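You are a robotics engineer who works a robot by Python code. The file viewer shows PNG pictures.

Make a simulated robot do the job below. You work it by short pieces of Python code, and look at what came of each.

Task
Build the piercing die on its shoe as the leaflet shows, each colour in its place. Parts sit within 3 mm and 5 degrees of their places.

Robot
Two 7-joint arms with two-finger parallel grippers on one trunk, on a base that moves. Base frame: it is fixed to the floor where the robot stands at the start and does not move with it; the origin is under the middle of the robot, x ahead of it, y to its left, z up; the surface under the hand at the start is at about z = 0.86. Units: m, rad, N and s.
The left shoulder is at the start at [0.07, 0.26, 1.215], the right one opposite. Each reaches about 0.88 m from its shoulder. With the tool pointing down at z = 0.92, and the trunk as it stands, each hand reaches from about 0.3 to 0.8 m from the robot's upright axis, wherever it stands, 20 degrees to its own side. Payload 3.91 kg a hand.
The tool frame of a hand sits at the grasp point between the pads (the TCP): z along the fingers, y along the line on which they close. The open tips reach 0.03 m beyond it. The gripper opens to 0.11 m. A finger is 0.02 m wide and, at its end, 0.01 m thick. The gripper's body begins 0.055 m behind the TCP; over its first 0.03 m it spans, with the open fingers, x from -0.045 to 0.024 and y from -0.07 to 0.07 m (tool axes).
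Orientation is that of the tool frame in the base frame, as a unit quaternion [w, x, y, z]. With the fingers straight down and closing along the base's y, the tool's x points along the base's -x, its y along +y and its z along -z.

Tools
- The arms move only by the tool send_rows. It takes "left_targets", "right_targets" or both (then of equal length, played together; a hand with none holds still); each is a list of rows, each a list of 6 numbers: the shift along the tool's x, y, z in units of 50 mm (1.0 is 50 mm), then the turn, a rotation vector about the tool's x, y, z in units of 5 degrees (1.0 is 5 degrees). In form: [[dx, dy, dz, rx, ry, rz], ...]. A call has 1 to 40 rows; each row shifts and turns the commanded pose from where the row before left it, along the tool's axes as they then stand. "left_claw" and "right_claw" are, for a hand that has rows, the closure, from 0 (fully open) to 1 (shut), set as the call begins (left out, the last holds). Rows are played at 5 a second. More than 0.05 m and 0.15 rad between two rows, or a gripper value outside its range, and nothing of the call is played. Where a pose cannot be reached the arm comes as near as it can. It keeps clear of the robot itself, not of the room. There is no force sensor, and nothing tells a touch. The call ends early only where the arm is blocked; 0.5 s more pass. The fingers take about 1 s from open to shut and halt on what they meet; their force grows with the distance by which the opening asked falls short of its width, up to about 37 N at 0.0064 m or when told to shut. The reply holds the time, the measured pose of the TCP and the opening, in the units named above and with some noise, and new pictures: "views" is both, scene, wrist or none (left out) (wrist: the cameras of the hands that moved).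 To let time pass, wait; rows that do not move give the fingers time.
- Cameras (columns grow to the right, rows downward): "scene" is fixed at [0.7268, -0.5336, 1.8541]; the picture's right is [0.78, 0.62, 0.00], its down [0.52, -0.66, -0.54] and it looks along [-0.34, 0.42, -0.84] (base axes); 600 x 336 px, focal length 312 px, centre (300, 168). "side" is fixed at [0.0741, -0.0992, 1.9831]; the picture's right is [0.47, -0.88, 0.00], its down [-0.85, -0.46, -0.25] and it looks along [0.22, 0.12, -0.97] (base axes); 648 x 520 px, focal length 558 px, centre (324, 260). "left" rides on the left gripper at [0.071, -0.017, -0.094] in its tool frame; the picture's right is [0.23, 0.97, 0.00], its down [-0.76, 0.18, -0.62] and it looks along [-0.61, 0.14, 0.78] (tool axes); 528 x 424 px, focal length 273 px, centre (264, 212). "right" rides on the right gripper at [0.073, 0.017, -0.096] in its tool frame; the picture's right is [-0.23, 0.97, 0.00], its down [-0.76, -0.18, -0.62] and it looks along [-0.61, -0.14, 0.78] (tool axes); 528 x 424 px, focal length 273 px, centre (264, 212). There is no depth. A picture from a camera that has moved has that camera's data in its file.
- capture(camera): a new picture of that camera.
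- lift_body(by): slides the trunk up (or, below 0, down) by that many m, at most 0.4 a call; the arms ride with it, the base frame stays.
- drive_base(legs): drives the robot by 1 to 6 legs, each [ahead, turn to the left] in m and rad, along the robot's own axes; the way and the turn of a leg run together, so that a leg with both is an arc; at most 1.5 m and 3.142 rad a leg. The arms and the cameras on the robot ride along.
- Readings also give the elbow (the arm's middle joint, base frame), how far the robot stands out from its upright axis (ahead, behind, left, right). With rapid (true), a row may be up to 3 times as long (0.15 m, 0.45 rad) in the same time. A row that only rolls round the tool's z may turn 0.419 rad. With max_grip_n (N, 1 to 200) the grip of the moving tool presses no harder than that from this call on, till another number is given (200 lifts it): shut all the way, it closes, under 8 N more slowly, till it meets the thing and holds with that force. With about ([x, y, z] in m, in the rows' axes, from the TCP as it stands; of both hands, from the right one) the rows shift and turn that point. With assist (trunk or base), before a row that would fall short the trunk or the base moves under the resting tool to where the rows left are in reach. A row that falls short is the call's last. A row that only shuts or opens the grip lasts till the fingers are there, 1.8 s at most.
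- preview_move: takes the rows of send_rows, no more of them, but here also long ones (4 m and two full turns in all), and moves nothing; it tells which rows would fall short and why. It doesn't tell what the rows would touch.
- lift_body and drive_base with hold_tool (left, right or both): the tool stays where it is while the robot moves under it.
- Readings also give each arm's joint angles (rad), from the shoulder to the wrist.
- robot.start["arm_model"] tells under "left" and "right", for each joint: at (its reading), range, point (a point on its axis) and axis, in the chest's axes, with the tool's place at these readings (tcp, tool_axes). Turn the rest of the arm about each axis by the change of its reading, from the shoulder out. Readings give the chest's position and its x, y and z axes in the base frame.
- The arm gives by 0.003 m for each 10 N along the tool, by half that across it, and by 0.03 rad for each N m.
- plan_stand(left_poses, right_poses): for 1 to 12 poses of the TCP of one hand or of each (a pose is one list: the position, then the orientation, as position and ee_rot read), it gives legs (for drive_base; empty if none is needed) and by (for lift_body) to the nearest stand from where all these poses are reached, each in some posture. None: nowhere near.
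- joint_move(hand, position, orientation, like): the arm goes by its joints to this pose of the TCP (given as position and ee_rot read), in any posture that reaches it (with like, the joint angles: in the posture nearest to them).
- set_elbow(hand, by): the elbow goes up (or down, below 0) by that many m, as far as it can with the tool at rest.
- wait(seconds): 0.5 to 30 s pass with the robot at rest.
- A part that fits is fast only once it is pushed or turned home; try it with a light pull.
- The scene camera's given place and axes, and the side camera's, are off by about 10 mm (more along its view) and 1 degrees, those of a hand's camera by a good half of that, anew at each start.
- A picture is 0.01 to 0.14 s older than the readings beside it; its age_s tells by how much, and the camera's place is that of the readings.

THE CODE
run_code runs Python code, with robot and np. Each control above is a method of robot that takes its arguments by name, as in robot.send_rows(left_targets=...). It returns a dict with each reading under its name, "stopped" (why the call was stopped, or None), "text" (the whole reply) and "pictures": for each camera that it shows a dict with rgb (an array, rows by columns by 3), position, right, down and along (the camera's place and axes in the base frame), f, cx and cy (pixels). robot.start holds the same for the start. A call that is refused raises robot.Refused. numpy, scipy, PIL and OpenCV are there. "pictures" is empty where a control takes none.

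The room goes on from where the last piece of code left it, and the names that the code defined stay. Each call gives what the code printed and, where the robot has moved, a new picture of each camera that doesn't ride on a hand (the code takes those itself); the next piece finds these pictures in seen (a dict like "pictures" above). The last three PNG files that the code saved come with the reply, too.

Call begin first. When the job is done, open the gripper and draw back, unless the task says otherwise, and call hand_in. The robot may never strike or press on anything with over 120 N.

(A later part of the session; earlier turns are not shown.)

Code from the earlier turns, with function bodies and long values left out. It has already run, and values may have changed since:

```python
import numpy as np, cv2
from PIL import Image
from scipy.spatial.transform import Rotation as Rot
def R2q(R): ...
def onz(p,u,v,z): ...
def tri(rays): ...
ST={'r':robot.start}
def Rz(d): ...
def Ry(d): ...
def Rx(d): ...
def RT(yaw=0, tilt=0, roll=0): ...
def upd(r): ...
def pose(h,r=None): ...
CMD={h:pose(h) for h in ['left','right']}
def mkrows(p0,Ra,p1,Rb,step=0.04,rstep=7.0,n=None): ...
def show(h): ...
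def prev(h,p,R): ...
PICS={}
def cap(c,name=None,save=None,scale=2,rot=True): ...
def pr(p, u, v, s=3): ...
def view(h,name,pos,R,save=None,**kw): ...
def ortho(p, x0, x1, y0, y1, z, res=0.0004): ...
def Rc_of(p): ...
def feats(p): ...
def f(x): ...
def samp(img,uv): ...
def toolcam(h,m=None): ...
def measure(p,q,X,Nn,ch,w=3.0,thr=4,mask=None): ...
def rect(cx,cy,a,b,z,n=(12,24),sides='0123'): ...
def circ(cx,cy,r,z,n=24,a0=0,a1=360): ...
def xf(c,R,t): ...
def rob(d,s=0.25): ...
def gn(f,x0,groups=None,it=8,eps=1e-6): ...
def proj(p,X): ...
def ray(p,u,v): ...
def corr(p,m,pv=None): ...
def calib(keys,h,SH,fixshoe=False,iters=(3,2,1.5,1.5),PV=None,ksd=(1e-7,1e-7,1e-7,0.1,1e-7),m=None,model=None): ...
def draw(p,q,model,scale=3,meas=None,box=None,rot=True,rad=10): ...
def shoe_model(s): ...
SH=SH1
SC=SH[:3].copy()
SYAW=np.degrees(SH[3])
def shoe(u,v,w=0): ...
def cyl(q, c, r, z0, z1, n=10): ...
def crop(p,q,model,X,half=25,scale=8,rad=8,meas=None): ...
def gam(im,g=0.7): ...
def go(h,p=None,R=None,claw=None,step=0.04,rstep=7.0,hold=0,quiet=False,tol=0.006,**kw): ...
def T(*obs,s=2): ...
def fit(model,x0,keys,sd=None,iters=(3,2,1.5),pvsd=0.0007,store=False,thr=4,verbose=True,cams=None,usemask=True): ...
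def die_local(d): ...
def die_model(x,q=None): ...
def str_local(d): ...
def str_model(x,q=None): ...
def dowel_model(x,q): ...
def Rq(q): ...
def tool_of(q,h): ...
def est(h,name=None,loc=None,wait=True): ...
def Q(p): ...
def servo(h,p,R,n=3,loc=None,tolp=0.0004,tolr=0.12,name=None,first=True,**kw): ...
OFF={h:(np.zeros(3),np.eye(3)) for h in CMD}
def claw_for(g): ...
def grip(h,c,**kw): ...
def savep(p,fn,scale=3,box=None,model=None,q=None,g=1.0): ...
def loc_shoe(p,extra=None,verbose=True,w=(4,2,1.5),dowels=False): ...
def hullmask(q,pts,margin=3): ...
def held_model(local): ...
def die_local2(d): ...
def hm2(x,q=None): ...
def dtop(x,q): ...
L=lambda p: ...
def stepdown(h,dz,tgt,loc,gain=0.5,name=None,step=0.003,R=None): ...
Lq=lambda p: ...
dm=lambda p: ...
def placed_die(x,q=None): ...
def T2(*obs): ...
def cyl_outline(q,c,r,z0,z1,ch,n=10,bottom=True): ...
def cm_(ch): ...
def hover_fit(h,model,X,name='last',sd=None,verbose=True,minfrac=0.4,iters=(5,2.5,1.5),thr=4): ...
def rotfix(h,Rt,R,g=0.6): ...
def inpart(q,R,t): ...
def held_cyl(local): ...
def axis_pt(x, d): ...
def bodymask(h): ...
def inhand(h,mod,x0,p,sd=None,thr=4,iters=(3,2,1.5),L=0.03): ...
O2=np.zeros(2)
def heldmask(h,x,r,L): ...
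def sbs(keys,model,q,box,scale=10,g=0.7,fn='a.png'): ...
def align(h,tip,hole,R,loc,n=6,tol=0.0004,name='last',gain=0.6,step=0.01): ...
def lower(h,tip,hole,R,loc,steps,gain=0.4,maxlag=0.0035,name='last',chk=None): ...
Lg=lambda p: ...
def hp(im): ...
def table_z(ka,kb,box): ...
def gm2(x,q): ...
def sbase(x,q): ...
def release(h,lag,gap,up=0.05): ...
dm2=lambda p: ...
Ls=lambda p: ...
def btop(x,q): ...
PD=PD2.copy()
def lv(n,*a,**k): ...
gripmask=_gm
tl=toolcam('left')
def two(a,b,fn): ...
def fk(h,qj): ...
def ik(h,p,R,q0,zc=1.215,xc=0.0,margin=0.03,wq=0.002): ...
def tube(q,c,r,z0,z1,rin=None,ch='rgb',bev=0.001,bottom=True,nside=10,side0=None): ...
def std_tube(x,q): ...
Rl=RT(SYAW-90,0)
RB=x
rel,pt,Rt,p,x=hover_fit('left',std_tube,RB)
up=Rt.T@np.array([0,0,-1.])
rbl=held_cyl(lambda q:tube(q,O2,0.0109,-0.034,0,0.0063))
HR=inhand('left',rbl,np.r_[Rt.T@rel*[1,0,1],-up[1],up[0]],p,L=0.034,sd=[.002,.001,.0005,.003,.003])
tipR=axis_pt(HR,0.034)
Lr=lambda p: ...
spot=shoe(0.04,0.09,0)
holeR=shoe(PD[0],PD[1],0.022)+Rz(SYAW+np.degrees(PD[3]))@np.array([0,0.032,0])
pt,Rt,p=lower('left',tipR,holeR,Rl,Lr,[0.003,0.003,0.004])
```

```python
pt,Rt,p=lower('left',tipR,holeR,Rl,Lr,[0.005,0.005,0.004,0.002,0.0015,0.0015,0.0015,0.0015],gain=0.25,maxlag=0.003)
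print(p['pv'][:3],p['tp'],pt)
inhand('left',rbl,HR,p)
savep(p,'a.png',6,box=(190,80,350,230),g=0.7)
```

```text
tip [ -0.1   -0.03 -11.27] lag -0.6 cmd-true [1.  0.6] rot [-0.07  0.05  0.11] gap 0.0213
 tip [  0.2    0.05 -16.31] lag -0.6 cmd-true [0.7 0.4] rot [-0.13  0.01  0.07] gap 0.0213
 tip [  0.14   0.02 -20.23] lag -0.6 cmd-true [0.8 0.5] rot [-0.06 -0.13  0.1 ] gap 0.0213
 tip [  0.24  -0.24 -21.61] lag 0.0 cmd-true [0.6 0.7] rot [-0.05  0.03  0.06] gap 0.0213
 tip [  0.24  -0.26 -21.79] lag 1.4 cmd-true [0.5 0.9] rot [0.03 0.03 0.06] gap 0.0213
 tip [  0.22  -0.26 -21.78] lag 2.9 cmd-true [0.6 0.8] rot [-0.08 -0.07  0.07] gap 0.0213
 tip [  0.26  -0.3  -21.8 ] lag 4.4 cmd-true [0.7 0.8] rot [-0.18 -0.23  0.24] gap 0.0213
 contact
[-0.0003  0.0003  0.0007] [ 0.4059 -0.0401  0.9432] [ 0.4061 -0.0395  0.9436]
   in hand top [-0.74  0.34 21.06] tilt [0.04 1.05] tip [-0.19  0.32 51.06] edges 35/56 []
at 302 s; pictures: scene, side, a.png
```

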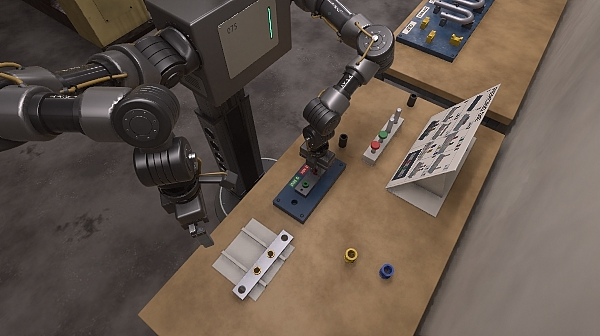

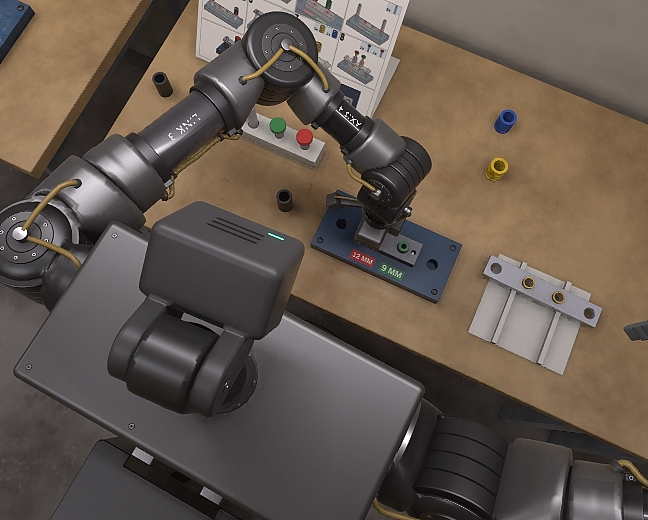

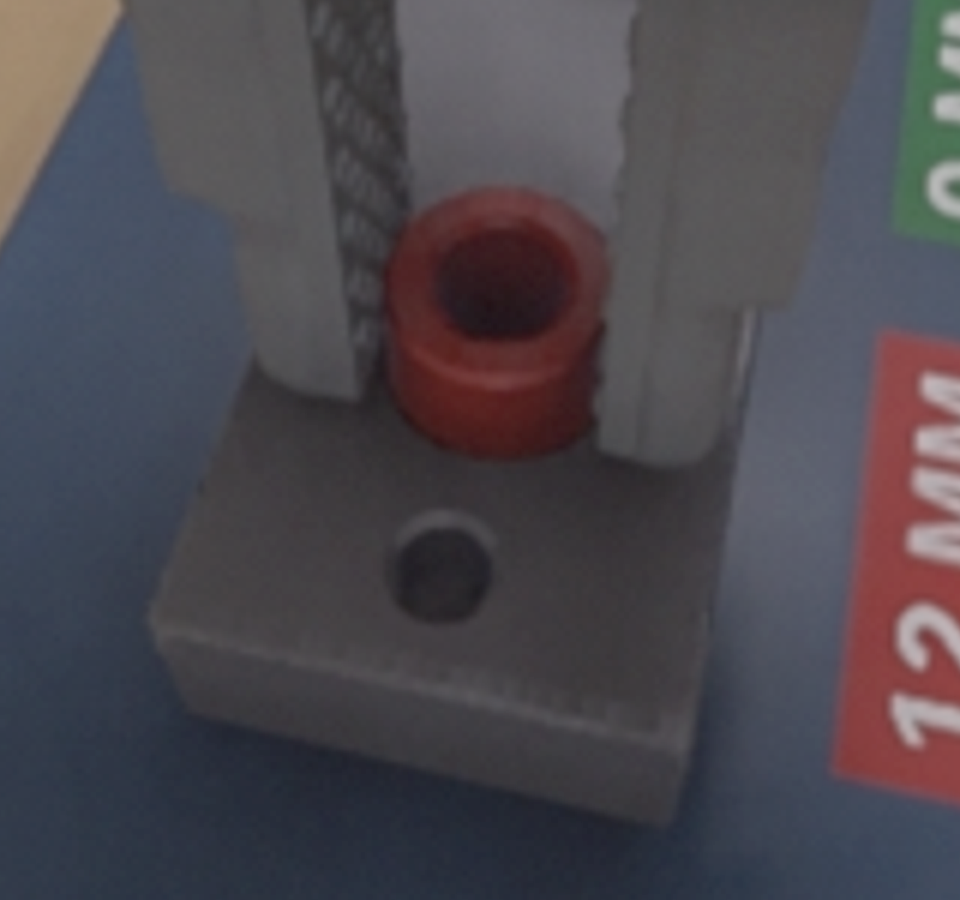

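```python
release('left',0.004,0.04)
go('left',shoe(0.03,0.02,0.13),RT(-177,0),claw=0)
go('left',shoe(0.07,0.0,0.09),RT(-177,22)); est('left','F5',loc=Ls)
go('left',shoe(0.01,0.0,0.11),RT(-177,0)); est('left','F6',loc=Ls)
go('left',shoe(0.0,0.0,0.11),RT(-87,0)); est('left','F7',loc=Ls)
go('left',shoe(-0.03,0.0,0.11),RT(-50,10)); est('left','F8',loc=Ls)
def btop2(x,q):
    c=shoe(x[0],x[1],x[2]); d=np.array(q['position'][:2])-c[:2]; a=np.degrees(np.arctan2(d[1],d[0]))
    return [(circ(c[0],c[1],0.0099,c[2],14,a+100,a+260),'rgb')]
xs=[fit(btop2,[0,v,0.034],['F5','F6','F7','F8'],pvsd=1e-5,thr=2)[0] for v in(0.032,-0.032)]
savep(PICS['F5'],'a.png',7,box=(160,90,380,220),g=0.7,model=sum([btop2([x[0],x[1],0.034],Q('F5')) for x in xs],[]))
```

```text
gap 0.04
left pos [ 0.4084 -0.0383  0.9937] err mm [ 1.6  0.3 -0. ] rot err deg [0.21 0.3  0.18] gap 0.04 t 305.1
left pos [ 0.4374 -0.0507  1.0159] err mm [ 1.  -1.1 -3.1] rot err deg [ 0.46  0.01 -0.14] gap 0.11 t 308.1
left pos [ 0.4778 -0.0687  0.9767] err mm [ 0.4 -1.3 -2.3] rot err deg [0.11 0.15 0.01] gap 0.11 t 309.4
  loc d [ 0.07 -0.08 -0.48] sd [0.12 0.1  0.12] n [61, 0, 0, 12, 12] mad 0.19
left pos [ 0.4161 -0.0691  1.    ] err mm [-1.4  1.6  1. ] rot err deg [-0.11 -0.    0.32] gap 0.11 t 311.4
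  loc d [-0.41 -1.41 -0.16] sd [0.05 0.07 0.11] n [81, 18, 18, 18, 23] mad 0.21
left pos [ 0.4083 -0.0706  0.996 ] err mm [ 0.8  0.6 -3. ] rot err deg [-0.    0.16  0.16] gap 0.11 t 314.9
  loc d [ 0.48 -0.4   1.48] sd [0.04 0.1  0.14] n [74, 30, 30, 0, 12] mad 0.15
left pos [ 0.3758 -0.0744  0.9967] err mm [-1.8 -1.6 -2.3] rot err deg [-0.09  0.18  0.25] gap 0.11 t 317.0
  loc d [ 0.21 -0.3   0.33] sd [0.06 0.05 0.1 ] n [74, 30, 30, 23, 19] mad 0.20
fit [-0.39 31.42 34.54] sd [0.11 0.1  0.16] mad 0.62 n 59
fit [ -0.16 -32.78  34.3 ] sd [0.15 0.17 0.19] mad 0.71 n 56
at 318 s; pictures: scene, side, a.png
```

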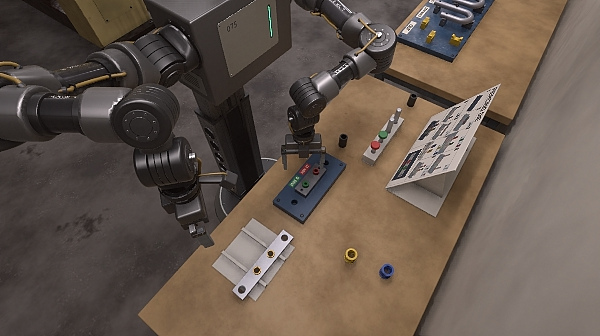

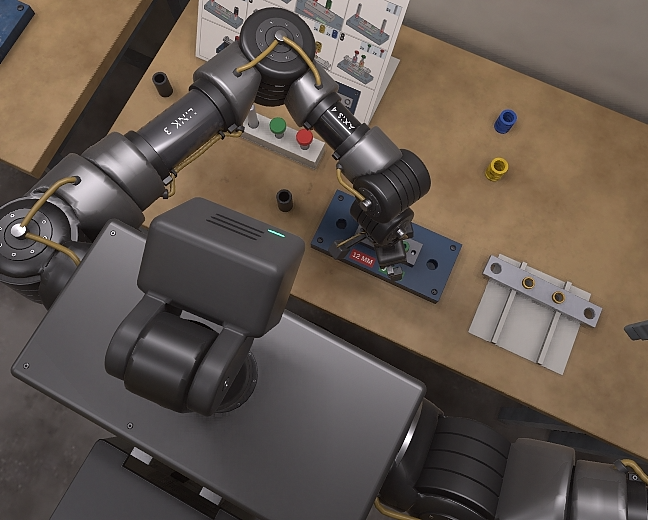

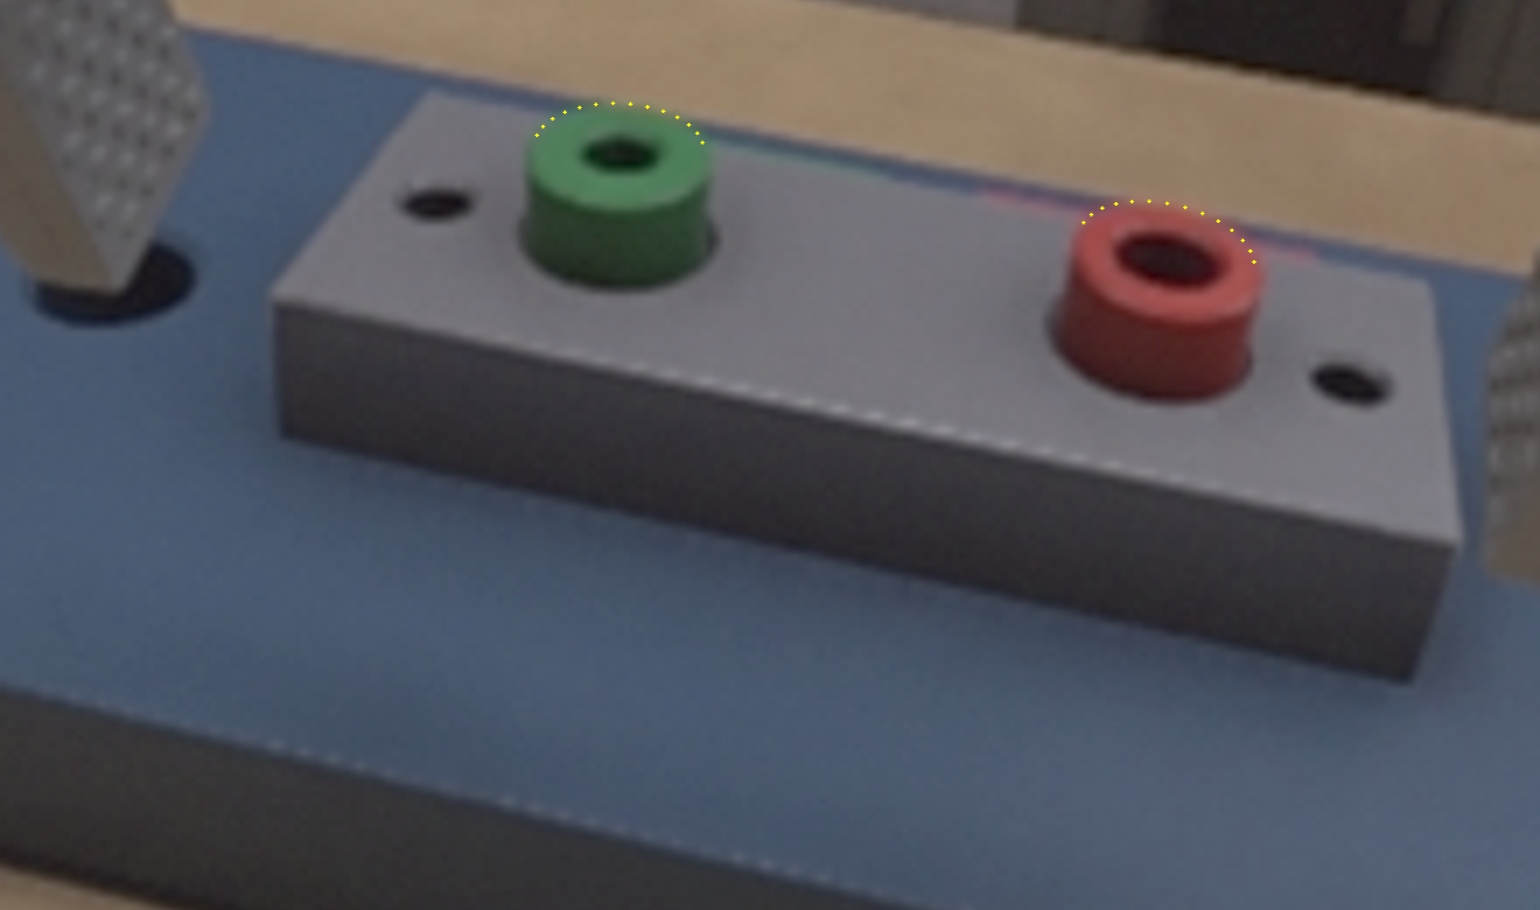

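```python
go('left',shoe(0.0,0.05,0.17),Rl)
go('left',[0.515,0.33,1.06],Rl); est('left','K7')
P1=T2(('K2',442,313),('K3',384,211),('K4',906,275)); P2=T2(('K2',482,198),('K3',511,229),('K1',252,580))
print(P1,P2)
print('holes',T2(('K2',456,377),('K3',403,293),('K4',831,344)),T2(('K2',488,273),('K3',510,313),('K4',963,364)))
print('green punch',T2(('K1',356,416),('K2',512,145),('K3',636,285)),'red punch',T2(('K1',407,288),('K3',771,312)))
print('spacer near',T2(('K1',654,344),('K2',716,130)),'far',T2(('K3',122,231),('K4',503,273)))
print('rack corners',T2(('K2',387,437),('K3',361,250)),T2(('K2',488,459),('K3',326,322),('K4',762,385)))
savep(PICS['K7'],'a.png',3,box=(0,0,528,300))
```

```text
left pos [ 0.403  -0.0223  1.0582] err mm [-1.8 -1.  -0.8] rot err deg [0.24 0.25 0.29] gap 0.11 t 319.2
left pos [0.5105 0.3288 1.0612] err mm [-4.5 -1.2  1.2] rot err deg [0.15 0.33 0.13] gap 0.11 t 321.8
(array([0.5057, 0.3551, 0.9672]), array([0.7, 0.5, 0.9])) (array([0.5094, 0.2947, 0.968 ]), array([0.6, 1.6, 1.9]))
holes (array([0.5055, 0.3559, 0.8984]), array([0.9, 0.2, 1. ])) (array([0.5083, 0.2957, 0.8988]), array([1.1, 0.7, 1. ]))
green punch (array([0.5116, 0.2358, 0.9416]), array([1. , 0.7, 0.4])) red punch (array([0.517 , 0.1722, 0.9344]), array([0.6, 0.6]))
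spacer near (array([0.3926, 0.1571, 0.9104]), array([0.1, 0.1])) far (array([0.4988, 0.5189, 0.9122]), array([0.6, 0.6]))
rack corners (array([0.5278, 0.3913, 0.8969]), array([0.1, 0.1])) (array([0.4787, 0.3882, 0.8979]), array([0.6, 1.1, 1.4]))
at 322 s; pictures: scene, side, a.png
```

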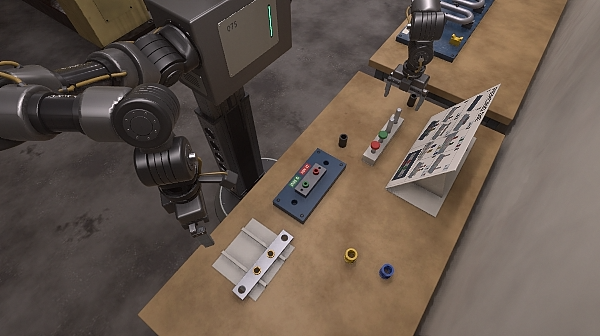

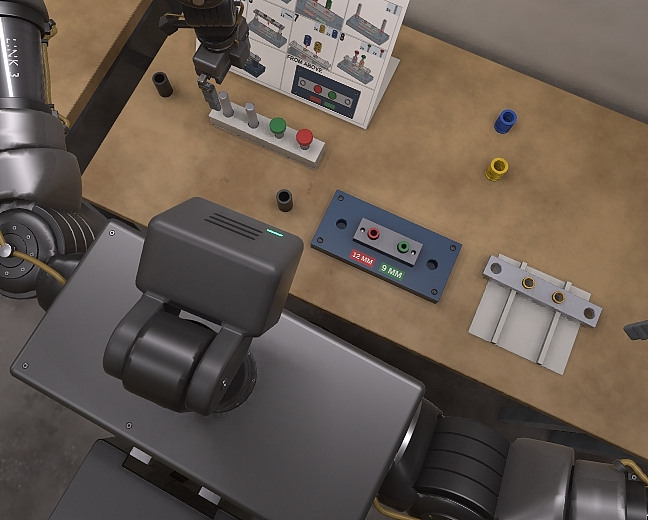

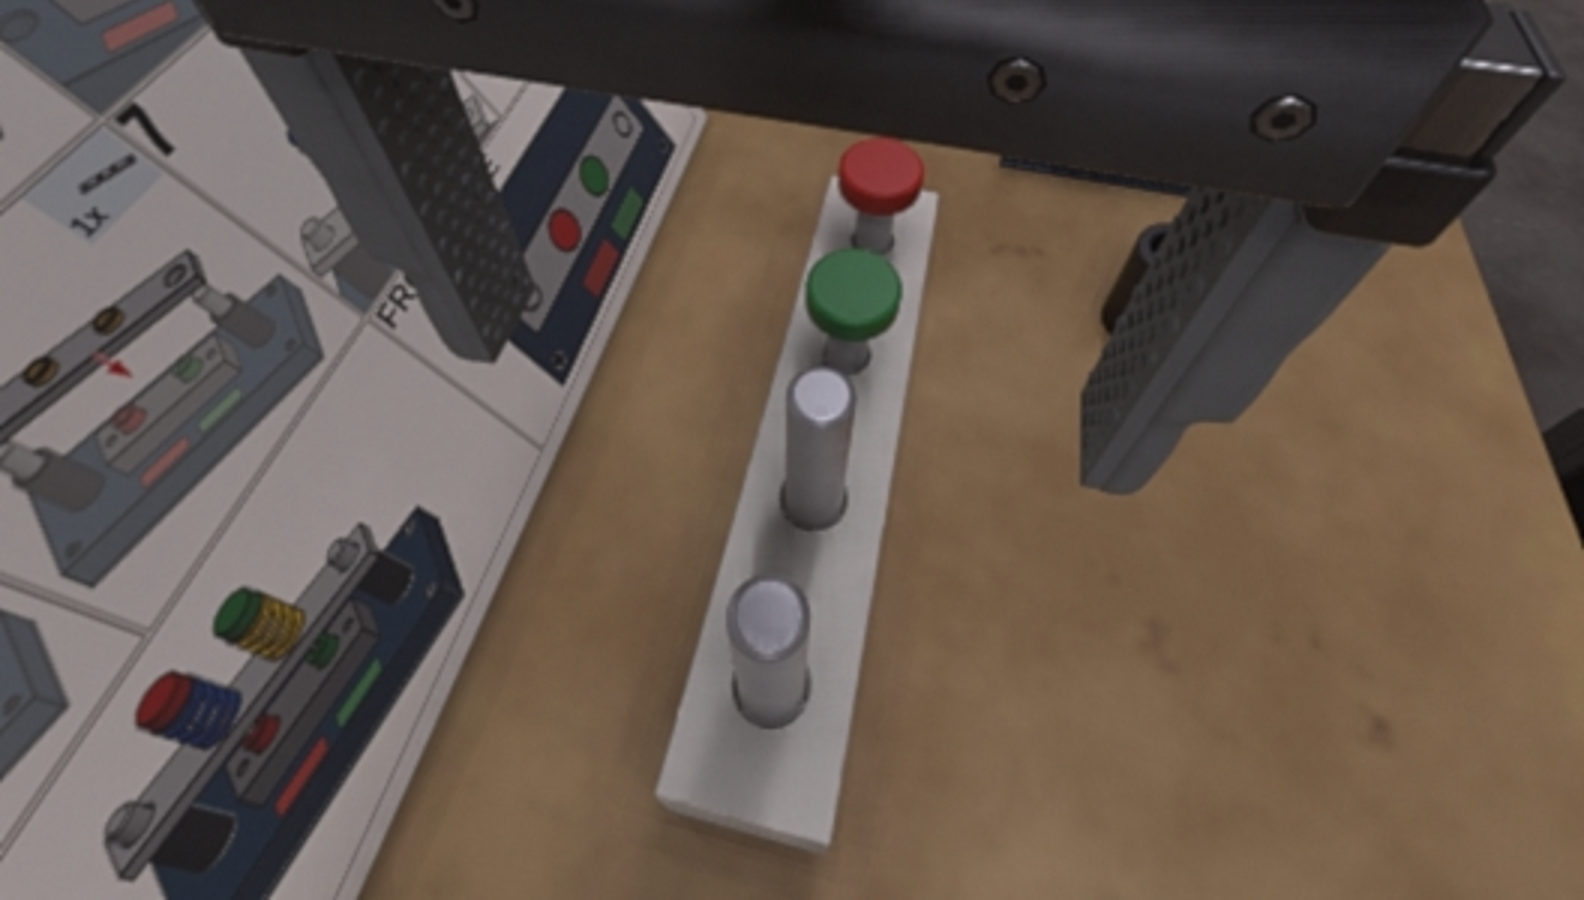

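```python
RACKZ=0.898
def post_model(x,q):
    # x: top centre, r, tilt x,y
    R=Rot.from_rotvec([x[4],x[5],0]).as_matrix(); qq=inpart(q,R,x[:3])
    L=tube(qq,O2,x[3],RACKZ-x[2]+0.004,0,None,bev=0.002,bottom=False,nside=16)
    return [(xf(c,R,x[:3]),ch) for c,ch in L]
PO1,qs,_=fit(post_model,[*P1[0],0.01,0,0],['K2','K3','K4','K7'],thr=2)
PO2,qs2,_=fit(post_model,[*P2[0],0.01,0,0],['K2','K3','K4','K7'],thr=2)
Image.fromarray(gam(np.hstack([crop(PICS[k],q,post_model(PO1,q),PO1[:3]-[0,0,0.03],45,4) for k,q in zip(['K2','K3','K4','K7'],qs)]))).save('b.png')
q0=np.array(ST['r']['left_joint angles'])
for lift in(0,0.07,0.14):
    for z in(1.04,0.96):
        q,e=ik('left',shoe(0,-0.1,z-SC[2]),Rl,np.array([2.1,-0.15,-2,1.8,-0.9,0.4,2.1]),1.215+lift); print(lift,z,q.round(2),round(e*1000,1))
go('left',[PO2[0],PO2[1],1.015],Rl,claw=claw_for(0.05))
rel,pt,Rt,p,x=hover_fit('left',post_model,np.r_[PO2[:4],0,0],thr=2)
savep(p,'a.png',5,box=(170,40,370,240),model=post_model(x,Q(p)),g=0.8)
```

```text
fit [505.49 355.34 969.04   9.76   3.67  -1.77] sd [0.49 0.42 0.86 0.06 4.4  4.08] mad 0.17 n 152
fit [508.78 295.84 969.46   9.73  -1.79  -2.03] sd [0.5  0.55 0.97 0.06 5.05 3.81] mad 0.15 n 151
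0 1.04 [ 1.91 -0.37 -1.66  1.39 -1.35  0.34  1.85] 16.0
0 0.96 [ 1.65 -0.37 -1.62  1.35 -1.44  0.08  1.78] 18.1
0.07 1.04 [ 1.68 -0.37 -1.63  1.36 -1.43  0.11  1.79] 17.9
0.07 0.96 [ 1.45 -0.37 -1.64  1.27 -1.44 -0.1   1.69] 19.3
0.14 1.04 [ 1.48 -0.37 -1.64  1.29 -1.44 -0.08  1.71] 19.2
0.14 0.96 [ 1.24 -0.37 -1.6   1.13 -1.44 -0.32  1.53] 20.1
left pos [0.5057 0.2958 1.0176] err mm [-3.1 -0.   2.6] rot err deg [0.07 0.25 0.29] gap 0.0859 t 323.3
 part [0.5087 0.2964 0.9701] - tcp (base) [  3.5    0.28 -47.55] in tool [-0.05  3.6  47.55] edges 39/44
at 324 s; pictures: scene, side, b.png, a.png
```

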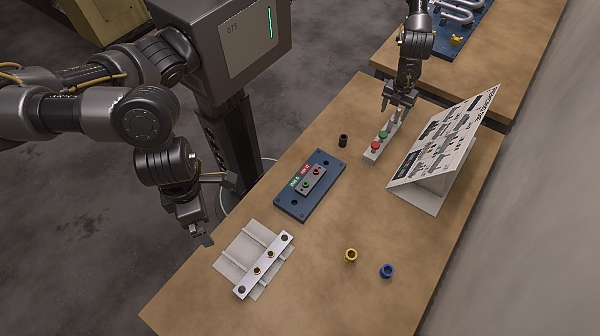

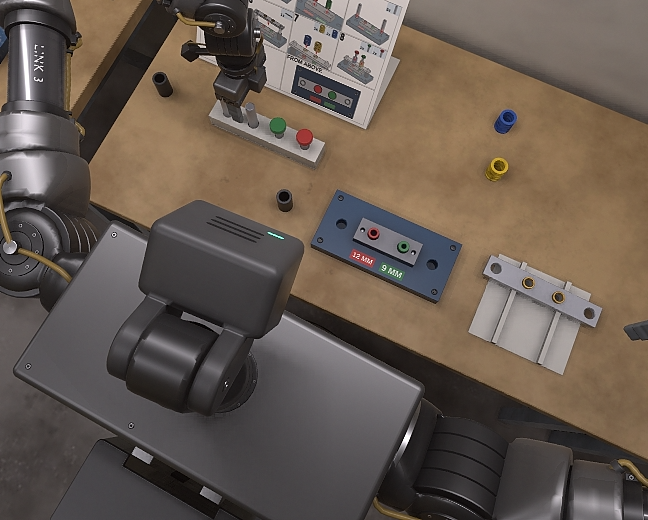

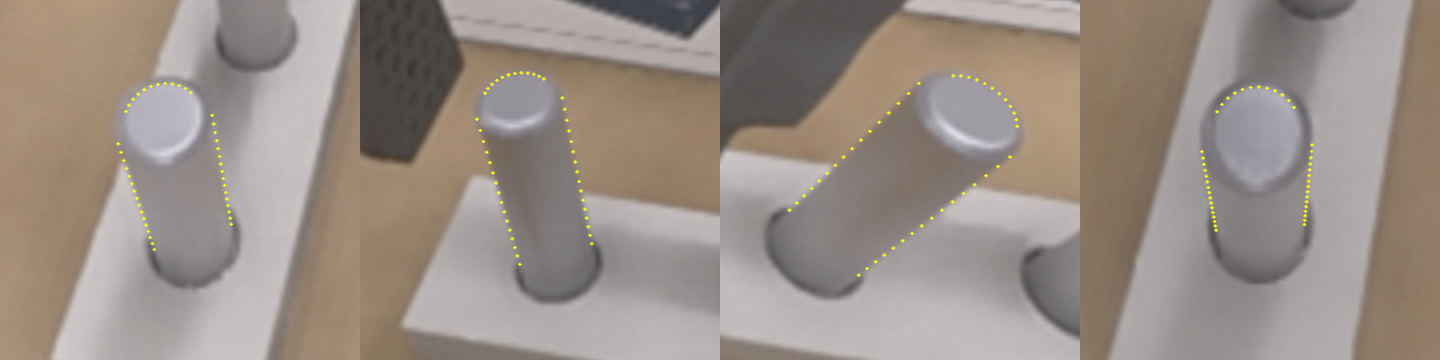

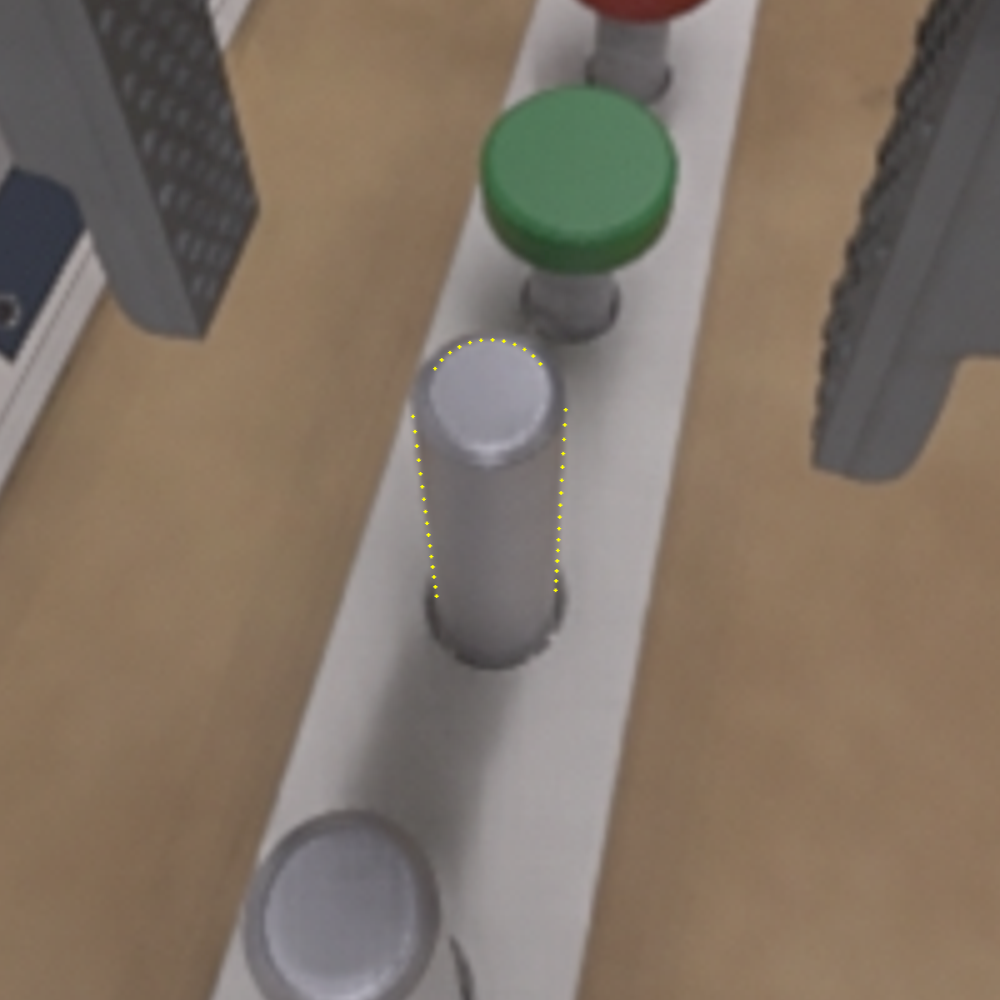

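```python
PO=np.r_[x[:2],0.9693,0.00975,0,0]
go('left',CMD['left'][0]+[rel[0]*.9,rel[1]*.9,-0.025],rotfix('left',Rt,Rl),step=0.01)
rel,pt,Rt,p,x=hover_fit('left',post_model,PO,thr=2,sd=[.003,.003,.0005,1e-6,1e-6,1e-6])
go('left',CMD['left'][0]+[rel[0]*.6,rel[1]*.6,rel[2]-0.003],rotfix('left',Rt,Rl),step=0.008)
rel,pt,Rt,p,x=hover_fit('left',post_model,PO,thr=2,sd=[.003,.003,.0005,1e-6,1e-6,1e-6])
print(pt,np.degrees(Rot.from_matrix(Rt@Rl.T).as_rotvec()))
savep(p,'a.png',5,box=(170,80,370,280),model=post_model(x,Q(p)),g=0.8)
```

```text
left pos [0.5098 0.2954 0.9902] err mm [-2.1 -0.7  0.2] rot err deg [ 0.24  0.24 -0.16] gap 0.0498 t 325.4
 part [0.5084 0.2956 0.9691] - tcp (base) [ -0.67   0.14 -20.79] in tool [ 0.16 -0.59 20.79] edges 38/44
left pos [0.5081 0.2956 0.9647] err mm [-3.4 -0.6 -1.5] rot err deg [ 0.27  0.36 -0.31] gap 0.0498 t 327.0
 part [0.5081 0.2956 0.969 ] - tcp (base) [-0.22 -0.5   4.51] in tool [-0.48 -0.26 -4.51] edges 41/44
[0.5083 0.2961 0.9645] [ 0.0592  0.1234 -0.2053]
at 328 s; pictures: scene, side, a.png
```

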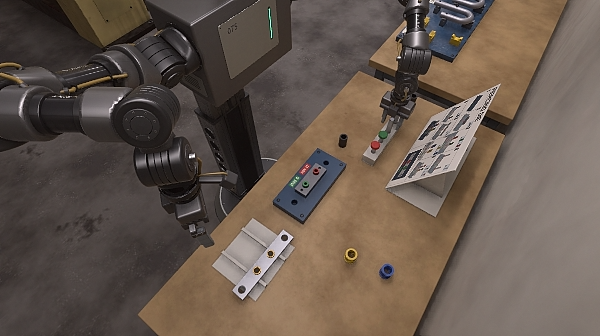

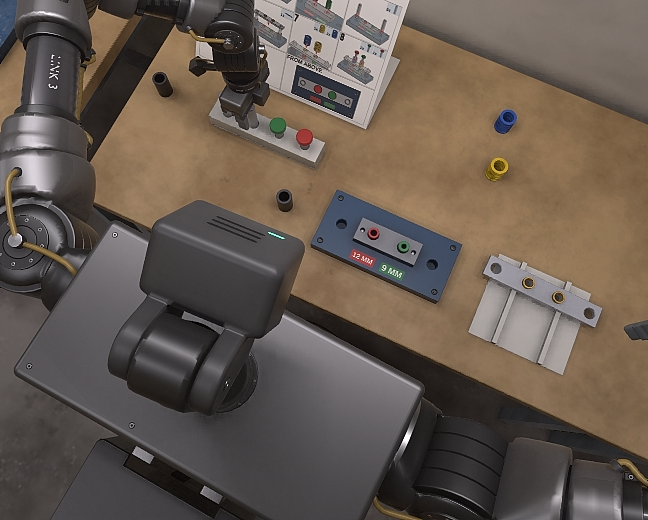

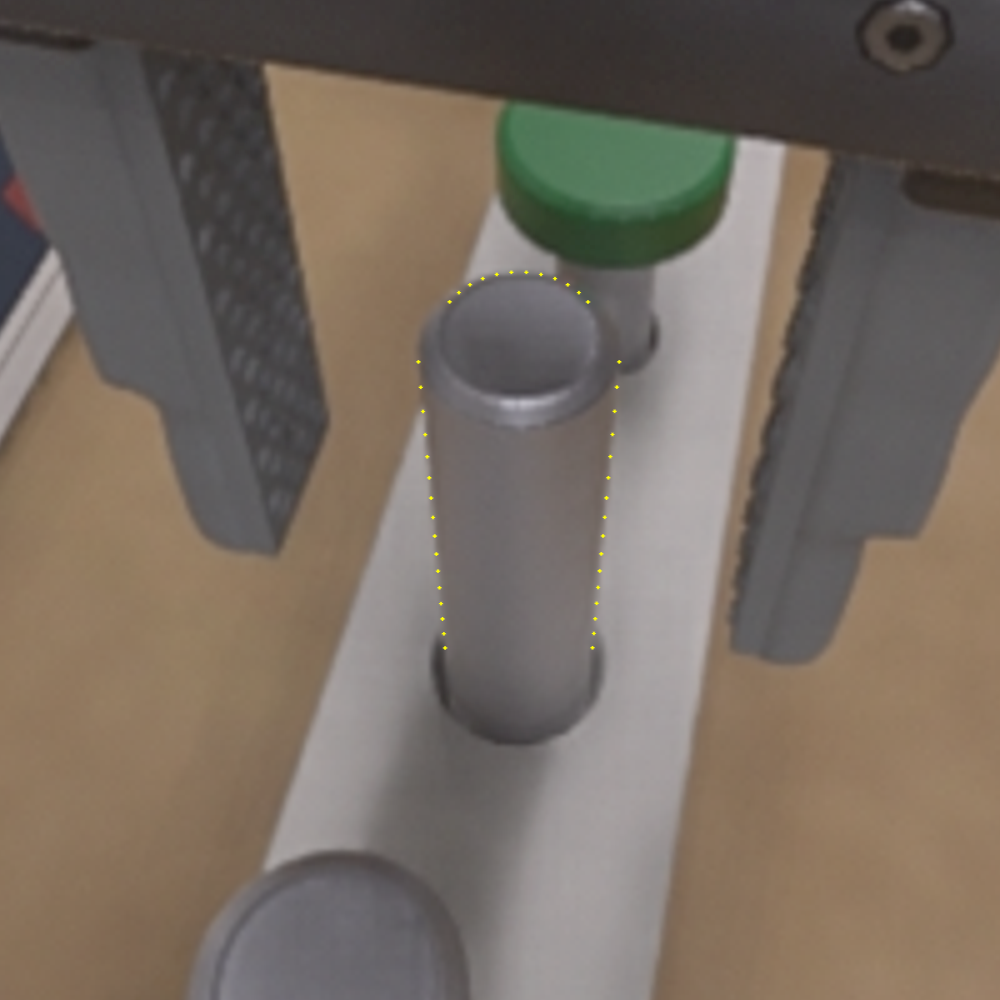

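```python
def tilt_in_tool(Rt):
    up=Rt.T@np.array([0,0,-1.]); return np.array([-up[1],up[0]])
grip('left',1.0,max_grip_n=200)
pt,Rt,p=est('left','P1')
HP=np.r_[Rt.T@rel*[1,0,1],tilt_in_tool(Rt)]; zpick=pt[2]; print(HP[:3]*1000,np.degrees(HP[3:]),zpick)
go('left',CMD['left'][0]+[0,0,0.045],step=0.006,tol=0.008)
go('left',CMD['left'][0]+[0,0,0.08],step=0.02,tol=0.008)
pt,Rt,p=est('left','P2')
go('left',[0.40,0.30,1.09],Rl,step=0.03,tol=0.008)
pt,Rt,p=est('left','P3')
pl=held_cyl(lambda q,L:tube(q,O2,0.00975,-L+0.002,0,None,bev=0.002,nside=16))
x=inhand('left',pl,np.r_[HP,0.105],p,sd=[.0005,.0005,.0003,.003,.002,.01],L=0.105,thr=2,iters=(5,3,1.5))
sbs(['P1','P2','P3'],pl(x,tl),tl,(232,95,300,235),7)
```

```text
gap 0.0197
[-0.4755 -0.     -4.5116] [-0.125  -0.1189] 0.9644877980835538
left pos [0.51   0.2952 1.0098] err mm [-1.5 -1.  -1.4] rot err deg [ 0.27  0.36 -0.31] gap 0.0197 t 331.8
left pos [0.5088 0.2952 1.0898] err mm [-2.7 -1.  -1.4] rot err deg [ 0.27  0.36 -0.31] gap 0.0197 t 333.1
left pos [0.3977 0.2968 1.0911] err mm [-2.3 -3.2  1.1] rot err deg [ 0.16  0.17 -0.36] gap 0.0197 t 334.9
   in hand top [-0.04 -0.36 -4.11] tilt [-0.09 -0.15] tip [ -0.32  -0.19 100.89] edges 55/56 [103.65]
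at 335 s; pictures: scene, side, a.png
```

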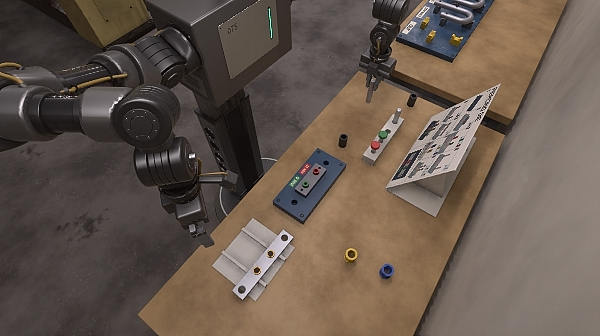

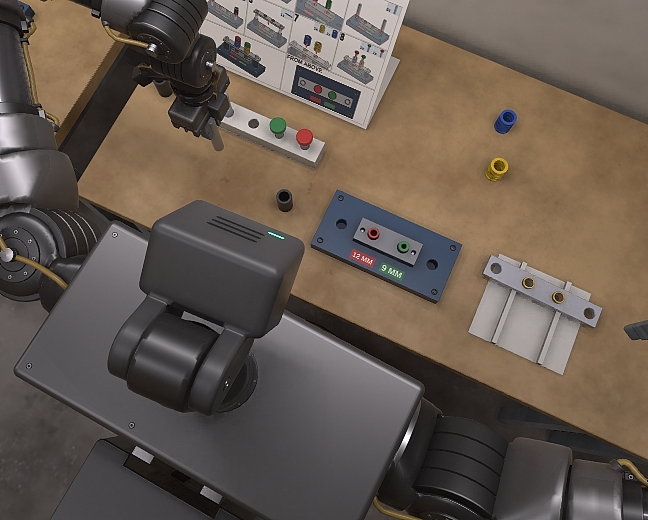

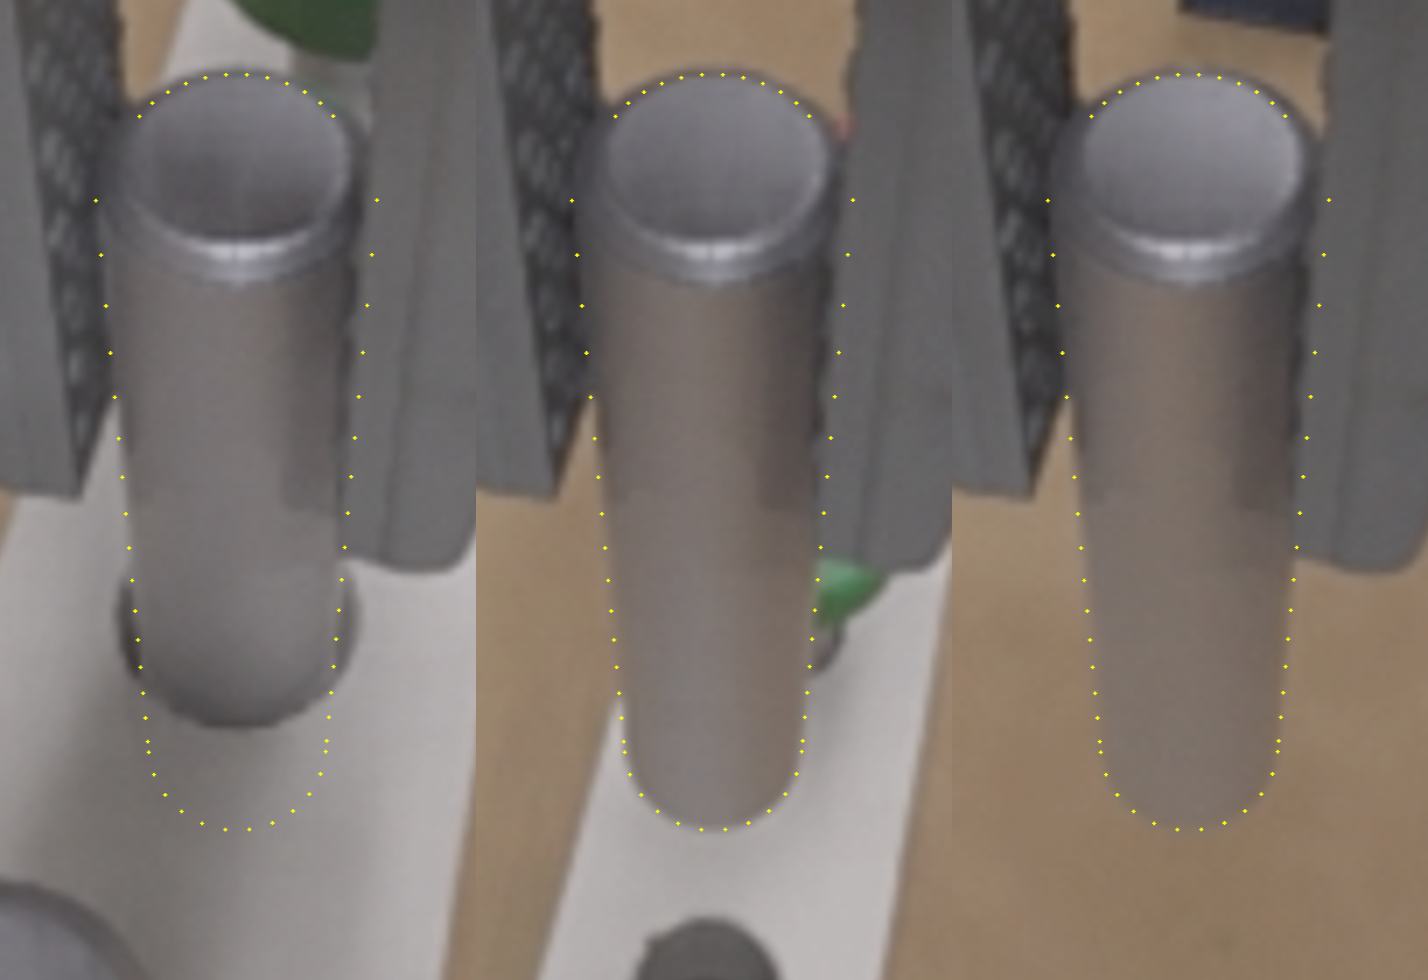

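```python
HP=np.r_[-0.0003,-0.0001,-0.0044,np.radians([-0.1,-0.13]),0.1045]
r=upd(robot.drive_base(legs=[[0,-0.19]])); print(r['text'])
upd(robot.wait(seconds=1))
for h in CMD: CMD[h]=pose(h)
prev('left',shoe(0,-0.1,0.19),Rl)
go('left',shoe(0,0.1,0.19),Rl,step=0.03,tol=0.008)
prev('left',shoe(0,-0.1,0.07),Rl)
```

```text
time: 337.2
left_position: [0.4471, 0.22, 1.0909]
left_ee_rot: [-0.002, 0.753, 0.658, 0.0]
left_finger_gap: 0.0197
left_joint angles: [1.895, 0.801, -2.042, 2.316, -1.251, 0.014, 1.515]
left_elbow: [0.4313, 0.4387, 1.434]
right_position: [0.3077, -0.5145, 1.2611]
right_ee_rot: [0.003, 0.909, 0.417, 0.001]
right_finger_gap: 0.1099
right_joint angles: [2.656, 1.033, -2.431, 2.094, -1.454, 0.475, -1.754]
right_elbow: [0.0759, -0.5966, 1.5321]
trunk travel left (down, up): [-0.864, 0.076]
robot x, y, heading: [0.0051, -0.0026, -0.185]
stands out: [0.475, 0.284, 0.591, 0.656]
chest position: [-0.0014, 0.0014, 1.3546]
chest axes: [[0.9826, -0.1855, -0.0003], [0.1855, 0.9826, -0.0009], [0.0005, 0.0008, 1.0]]
every row is in reach
left pos [0.4035 0.0275 1.0786] err mm [ 1.4 -1.1 -0.4] rot err deg [ 0.07  0.25 -0.04] gap 0.0197 t 340.3
every row is in reach
at 340 s; pictures: scene, side
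```

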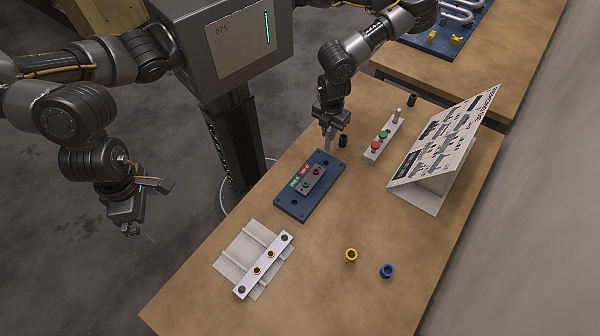

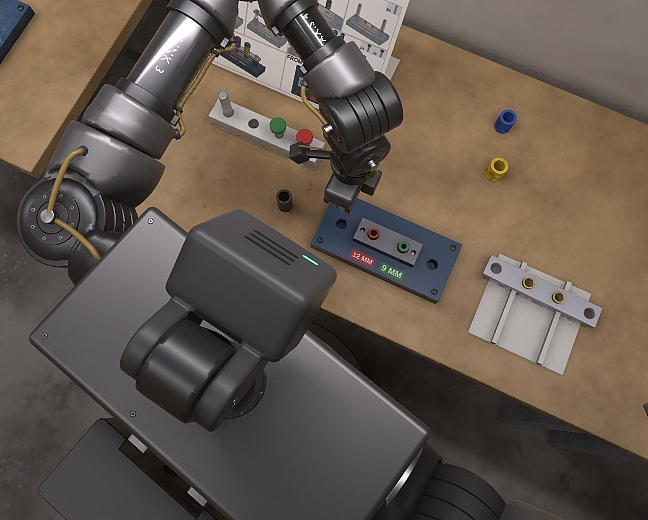

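```python
def loc6(p,extra,w=(8,4,2,1.5)):
    q0=Q(p); mask=gripmask(p)|extra; mod=shoe_model(SH); d=np.zeros(6)
    def cam(d):
        q=dict(q0); q['position']=q0['position']+d[:3]; R=Rot.from_rotvec(d[3:]).as_matrix()
        for k in('right','down','along'): q[k]=R@q0[k]
        return q
    for ww in w:
        ME=[measure(p,cam(d),c[:2],c[2],ch,ww,mask=mask) for c,ch in mod]
        res=lambda d:np.concatenate([((proj(cam(d),c[0][i])-e)*n).sum(1) for (c,ch),(i,e,n) in zip(mod,ME) if len(i)])
        s=np.array([.005]*3+[.0005,.0005,.02])
        for it in range(4):
            r=res(d); J=np.stack([(res(d+e)-r)/1e-6 for e in np.eye(6)*1e-6],1); wt=1/(1+(r/(0.2*ww))**2)/0.5**2
            H=J.T@(J*wt[:,None])+np.diag(1/s**2); d=d-np.linalg.solve(H,J.T@(r*wt)+d/s**2)
    print('loc6',np.round(d[:3]*1000,2),np.round(np.degrees(d[3:]),3),'mad %.2f'%(np.median(np.abs(r))*1.48),len(r)); return d
pm=heldmask('left',HP,0.011,0.105)
pt,Rt,p=est('left','P4'); loc6(p,dm2(p)|pm)
go('left',shoe(0,-0.03,0.17),Rl,step=0.03,tol=0.008)
pt,Rt,p=est('left','P5'); loc6(p,dm2(p)|pm)
go('left',shoe(0,-0.1,0.14),Rl,step=0.03,tol=0.008)
pt,Rt,p=est('left','P6'); loc6(p,dm2(p)|pm)
print(ST['r']['left_joint angles'])
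savep(p,'a.png',3,box=(0,0,528,300),model=shoe_model(SH),g=0.8)
```

```text
loc6 [ 0.11 -1.81 -0.05] [-0.001  0.     0.043] mad 0.16 115
left pos [ 0.4096 -0.1037  1.0563] err mm [ 0.4 -2.5 -2.7] rot err deg [ 0.    0.   -0.04] gap 0.0197 t 342.3
loc6 [-0.43 -0.04  0.07] [0.    0.001 0.01 ] mad 0.08 89
left pos [ 0.415  -0.1743  1.0267] err mm [ 2.  -3.2 -2.3] rot err deg [ 0.    0.   -0.04] gap 0.0197 t 343.9
loc6 [ 0.84 -0.    0.52] [ 0.001 -0.001  0.009] mad 0.12 58
[1.655, -0.279, -1.939, 1.452, -1.19, 0.126, 1.981]
at 344 s; pictures: scene, side, a.png
```

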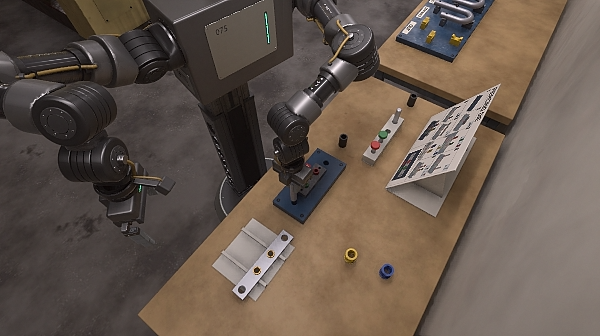

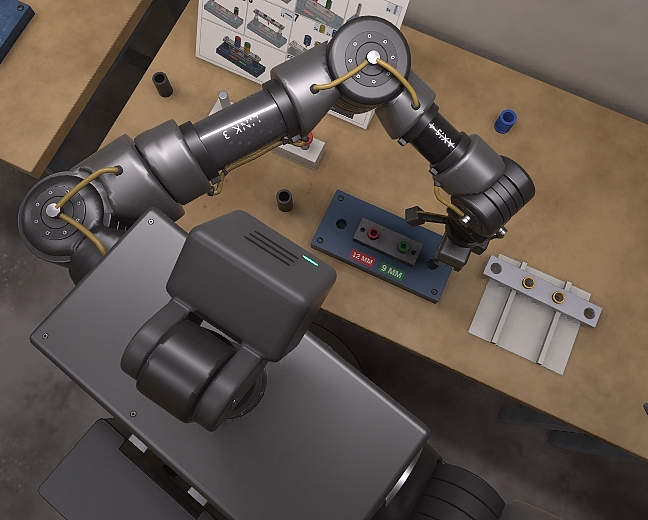

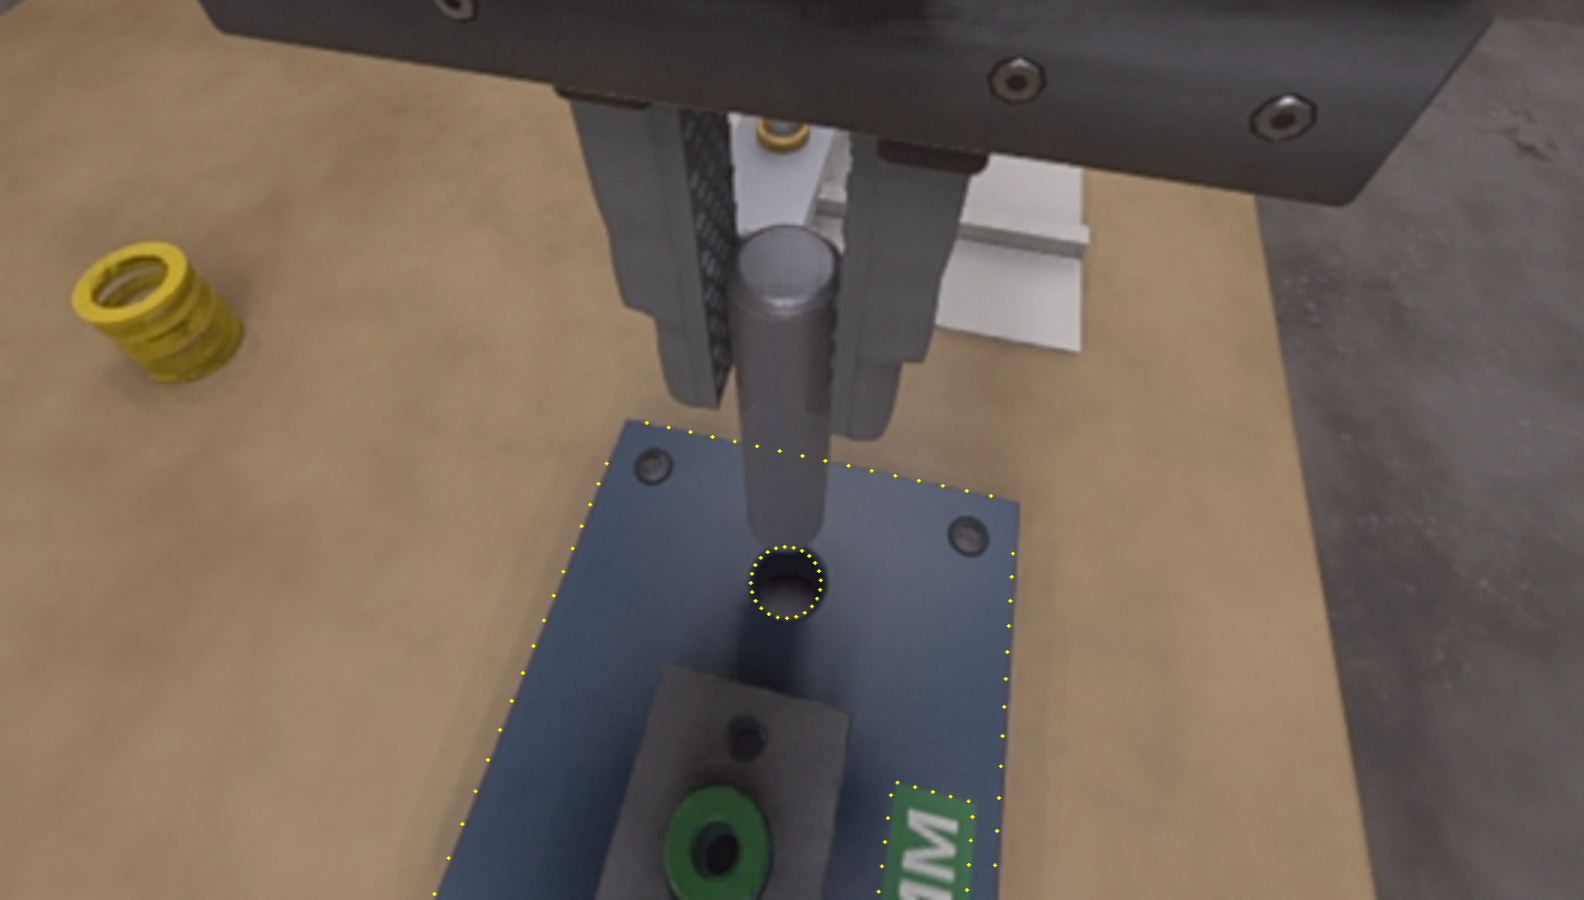

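```python
c=shoe(0,0.1,0)
Image.fromarray(gam(np.hstack([crop(PICS[k],Q(k),[(circ(c[0],c[1],0.0103,c[2]-d,40),0) for d in(0.026,)],c,25,8) for k in['R0','R16','R11','R5']]),0.5)).save('b.png')
tipP=axis_pt(HP,0.1045)
Lp=lambda p:loc_shoe(p,dm2(p)|pm,verbose=False)
OFF['left']=(CMD['left'][0]-pt,np.eye(3))
holeP=shoe(0,-0.1,0)
pt,Rt,p=align('left',tipP,holeP+[0,0,0.006],Rl,Lp,tol=0.0005)
savep(p,'c.png',6,box=(190,60,350,210),g=0.7,model=shoe_model(SH))
pt,Rt,p=lower('left',tipP,holeP,Rl,Lp,[0.003,0.003,0.003,0.004])
savep(p,'a.png',6,box=(190,70,350,240),g=0.7)
```

```text
align err [-0.22 -2.42 -2.89] deg [0.03 0.05 0.03]
 align err [ 1.32 -0.94 -0.85] deg [0.08 0.   0.08]
 align err [ 0.63 -0.19 -0.79] deg [-0.03 -0.02  0.07]
 align err [0.5  0.16 0.31] deg [0.02 0.05 0.05]
 align err [0.39 0.13 0.24] deg [0.02 0.05 0.05]
 tip [-0.04 -0.57  3.37] lag 0.6 cmd-true [0.6 1.6] rot [ 0.02 -0.11 -0.04] gap 0.0197
 tip [-0.85  0.55  0.34] lag 0.6 cmd-true [1.3 0.5] rot [-0.07  0.04 -0.05] gap 0.0197
 tip [ 0.17  0.63 -2.85] lag 0.4 cmd-true [0.6 0.4] rot [ 0.06  0.02 -0.06] gap 0.0197
 tip [-0.12  0.66 -6.06] lag 1.2 cmd-true [0.9 0.5] rot [ 0.25 -0.05 -0.12] gap 0.0197
at 355 s; pictures: scene, side, b.png, c.png, a.png
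```

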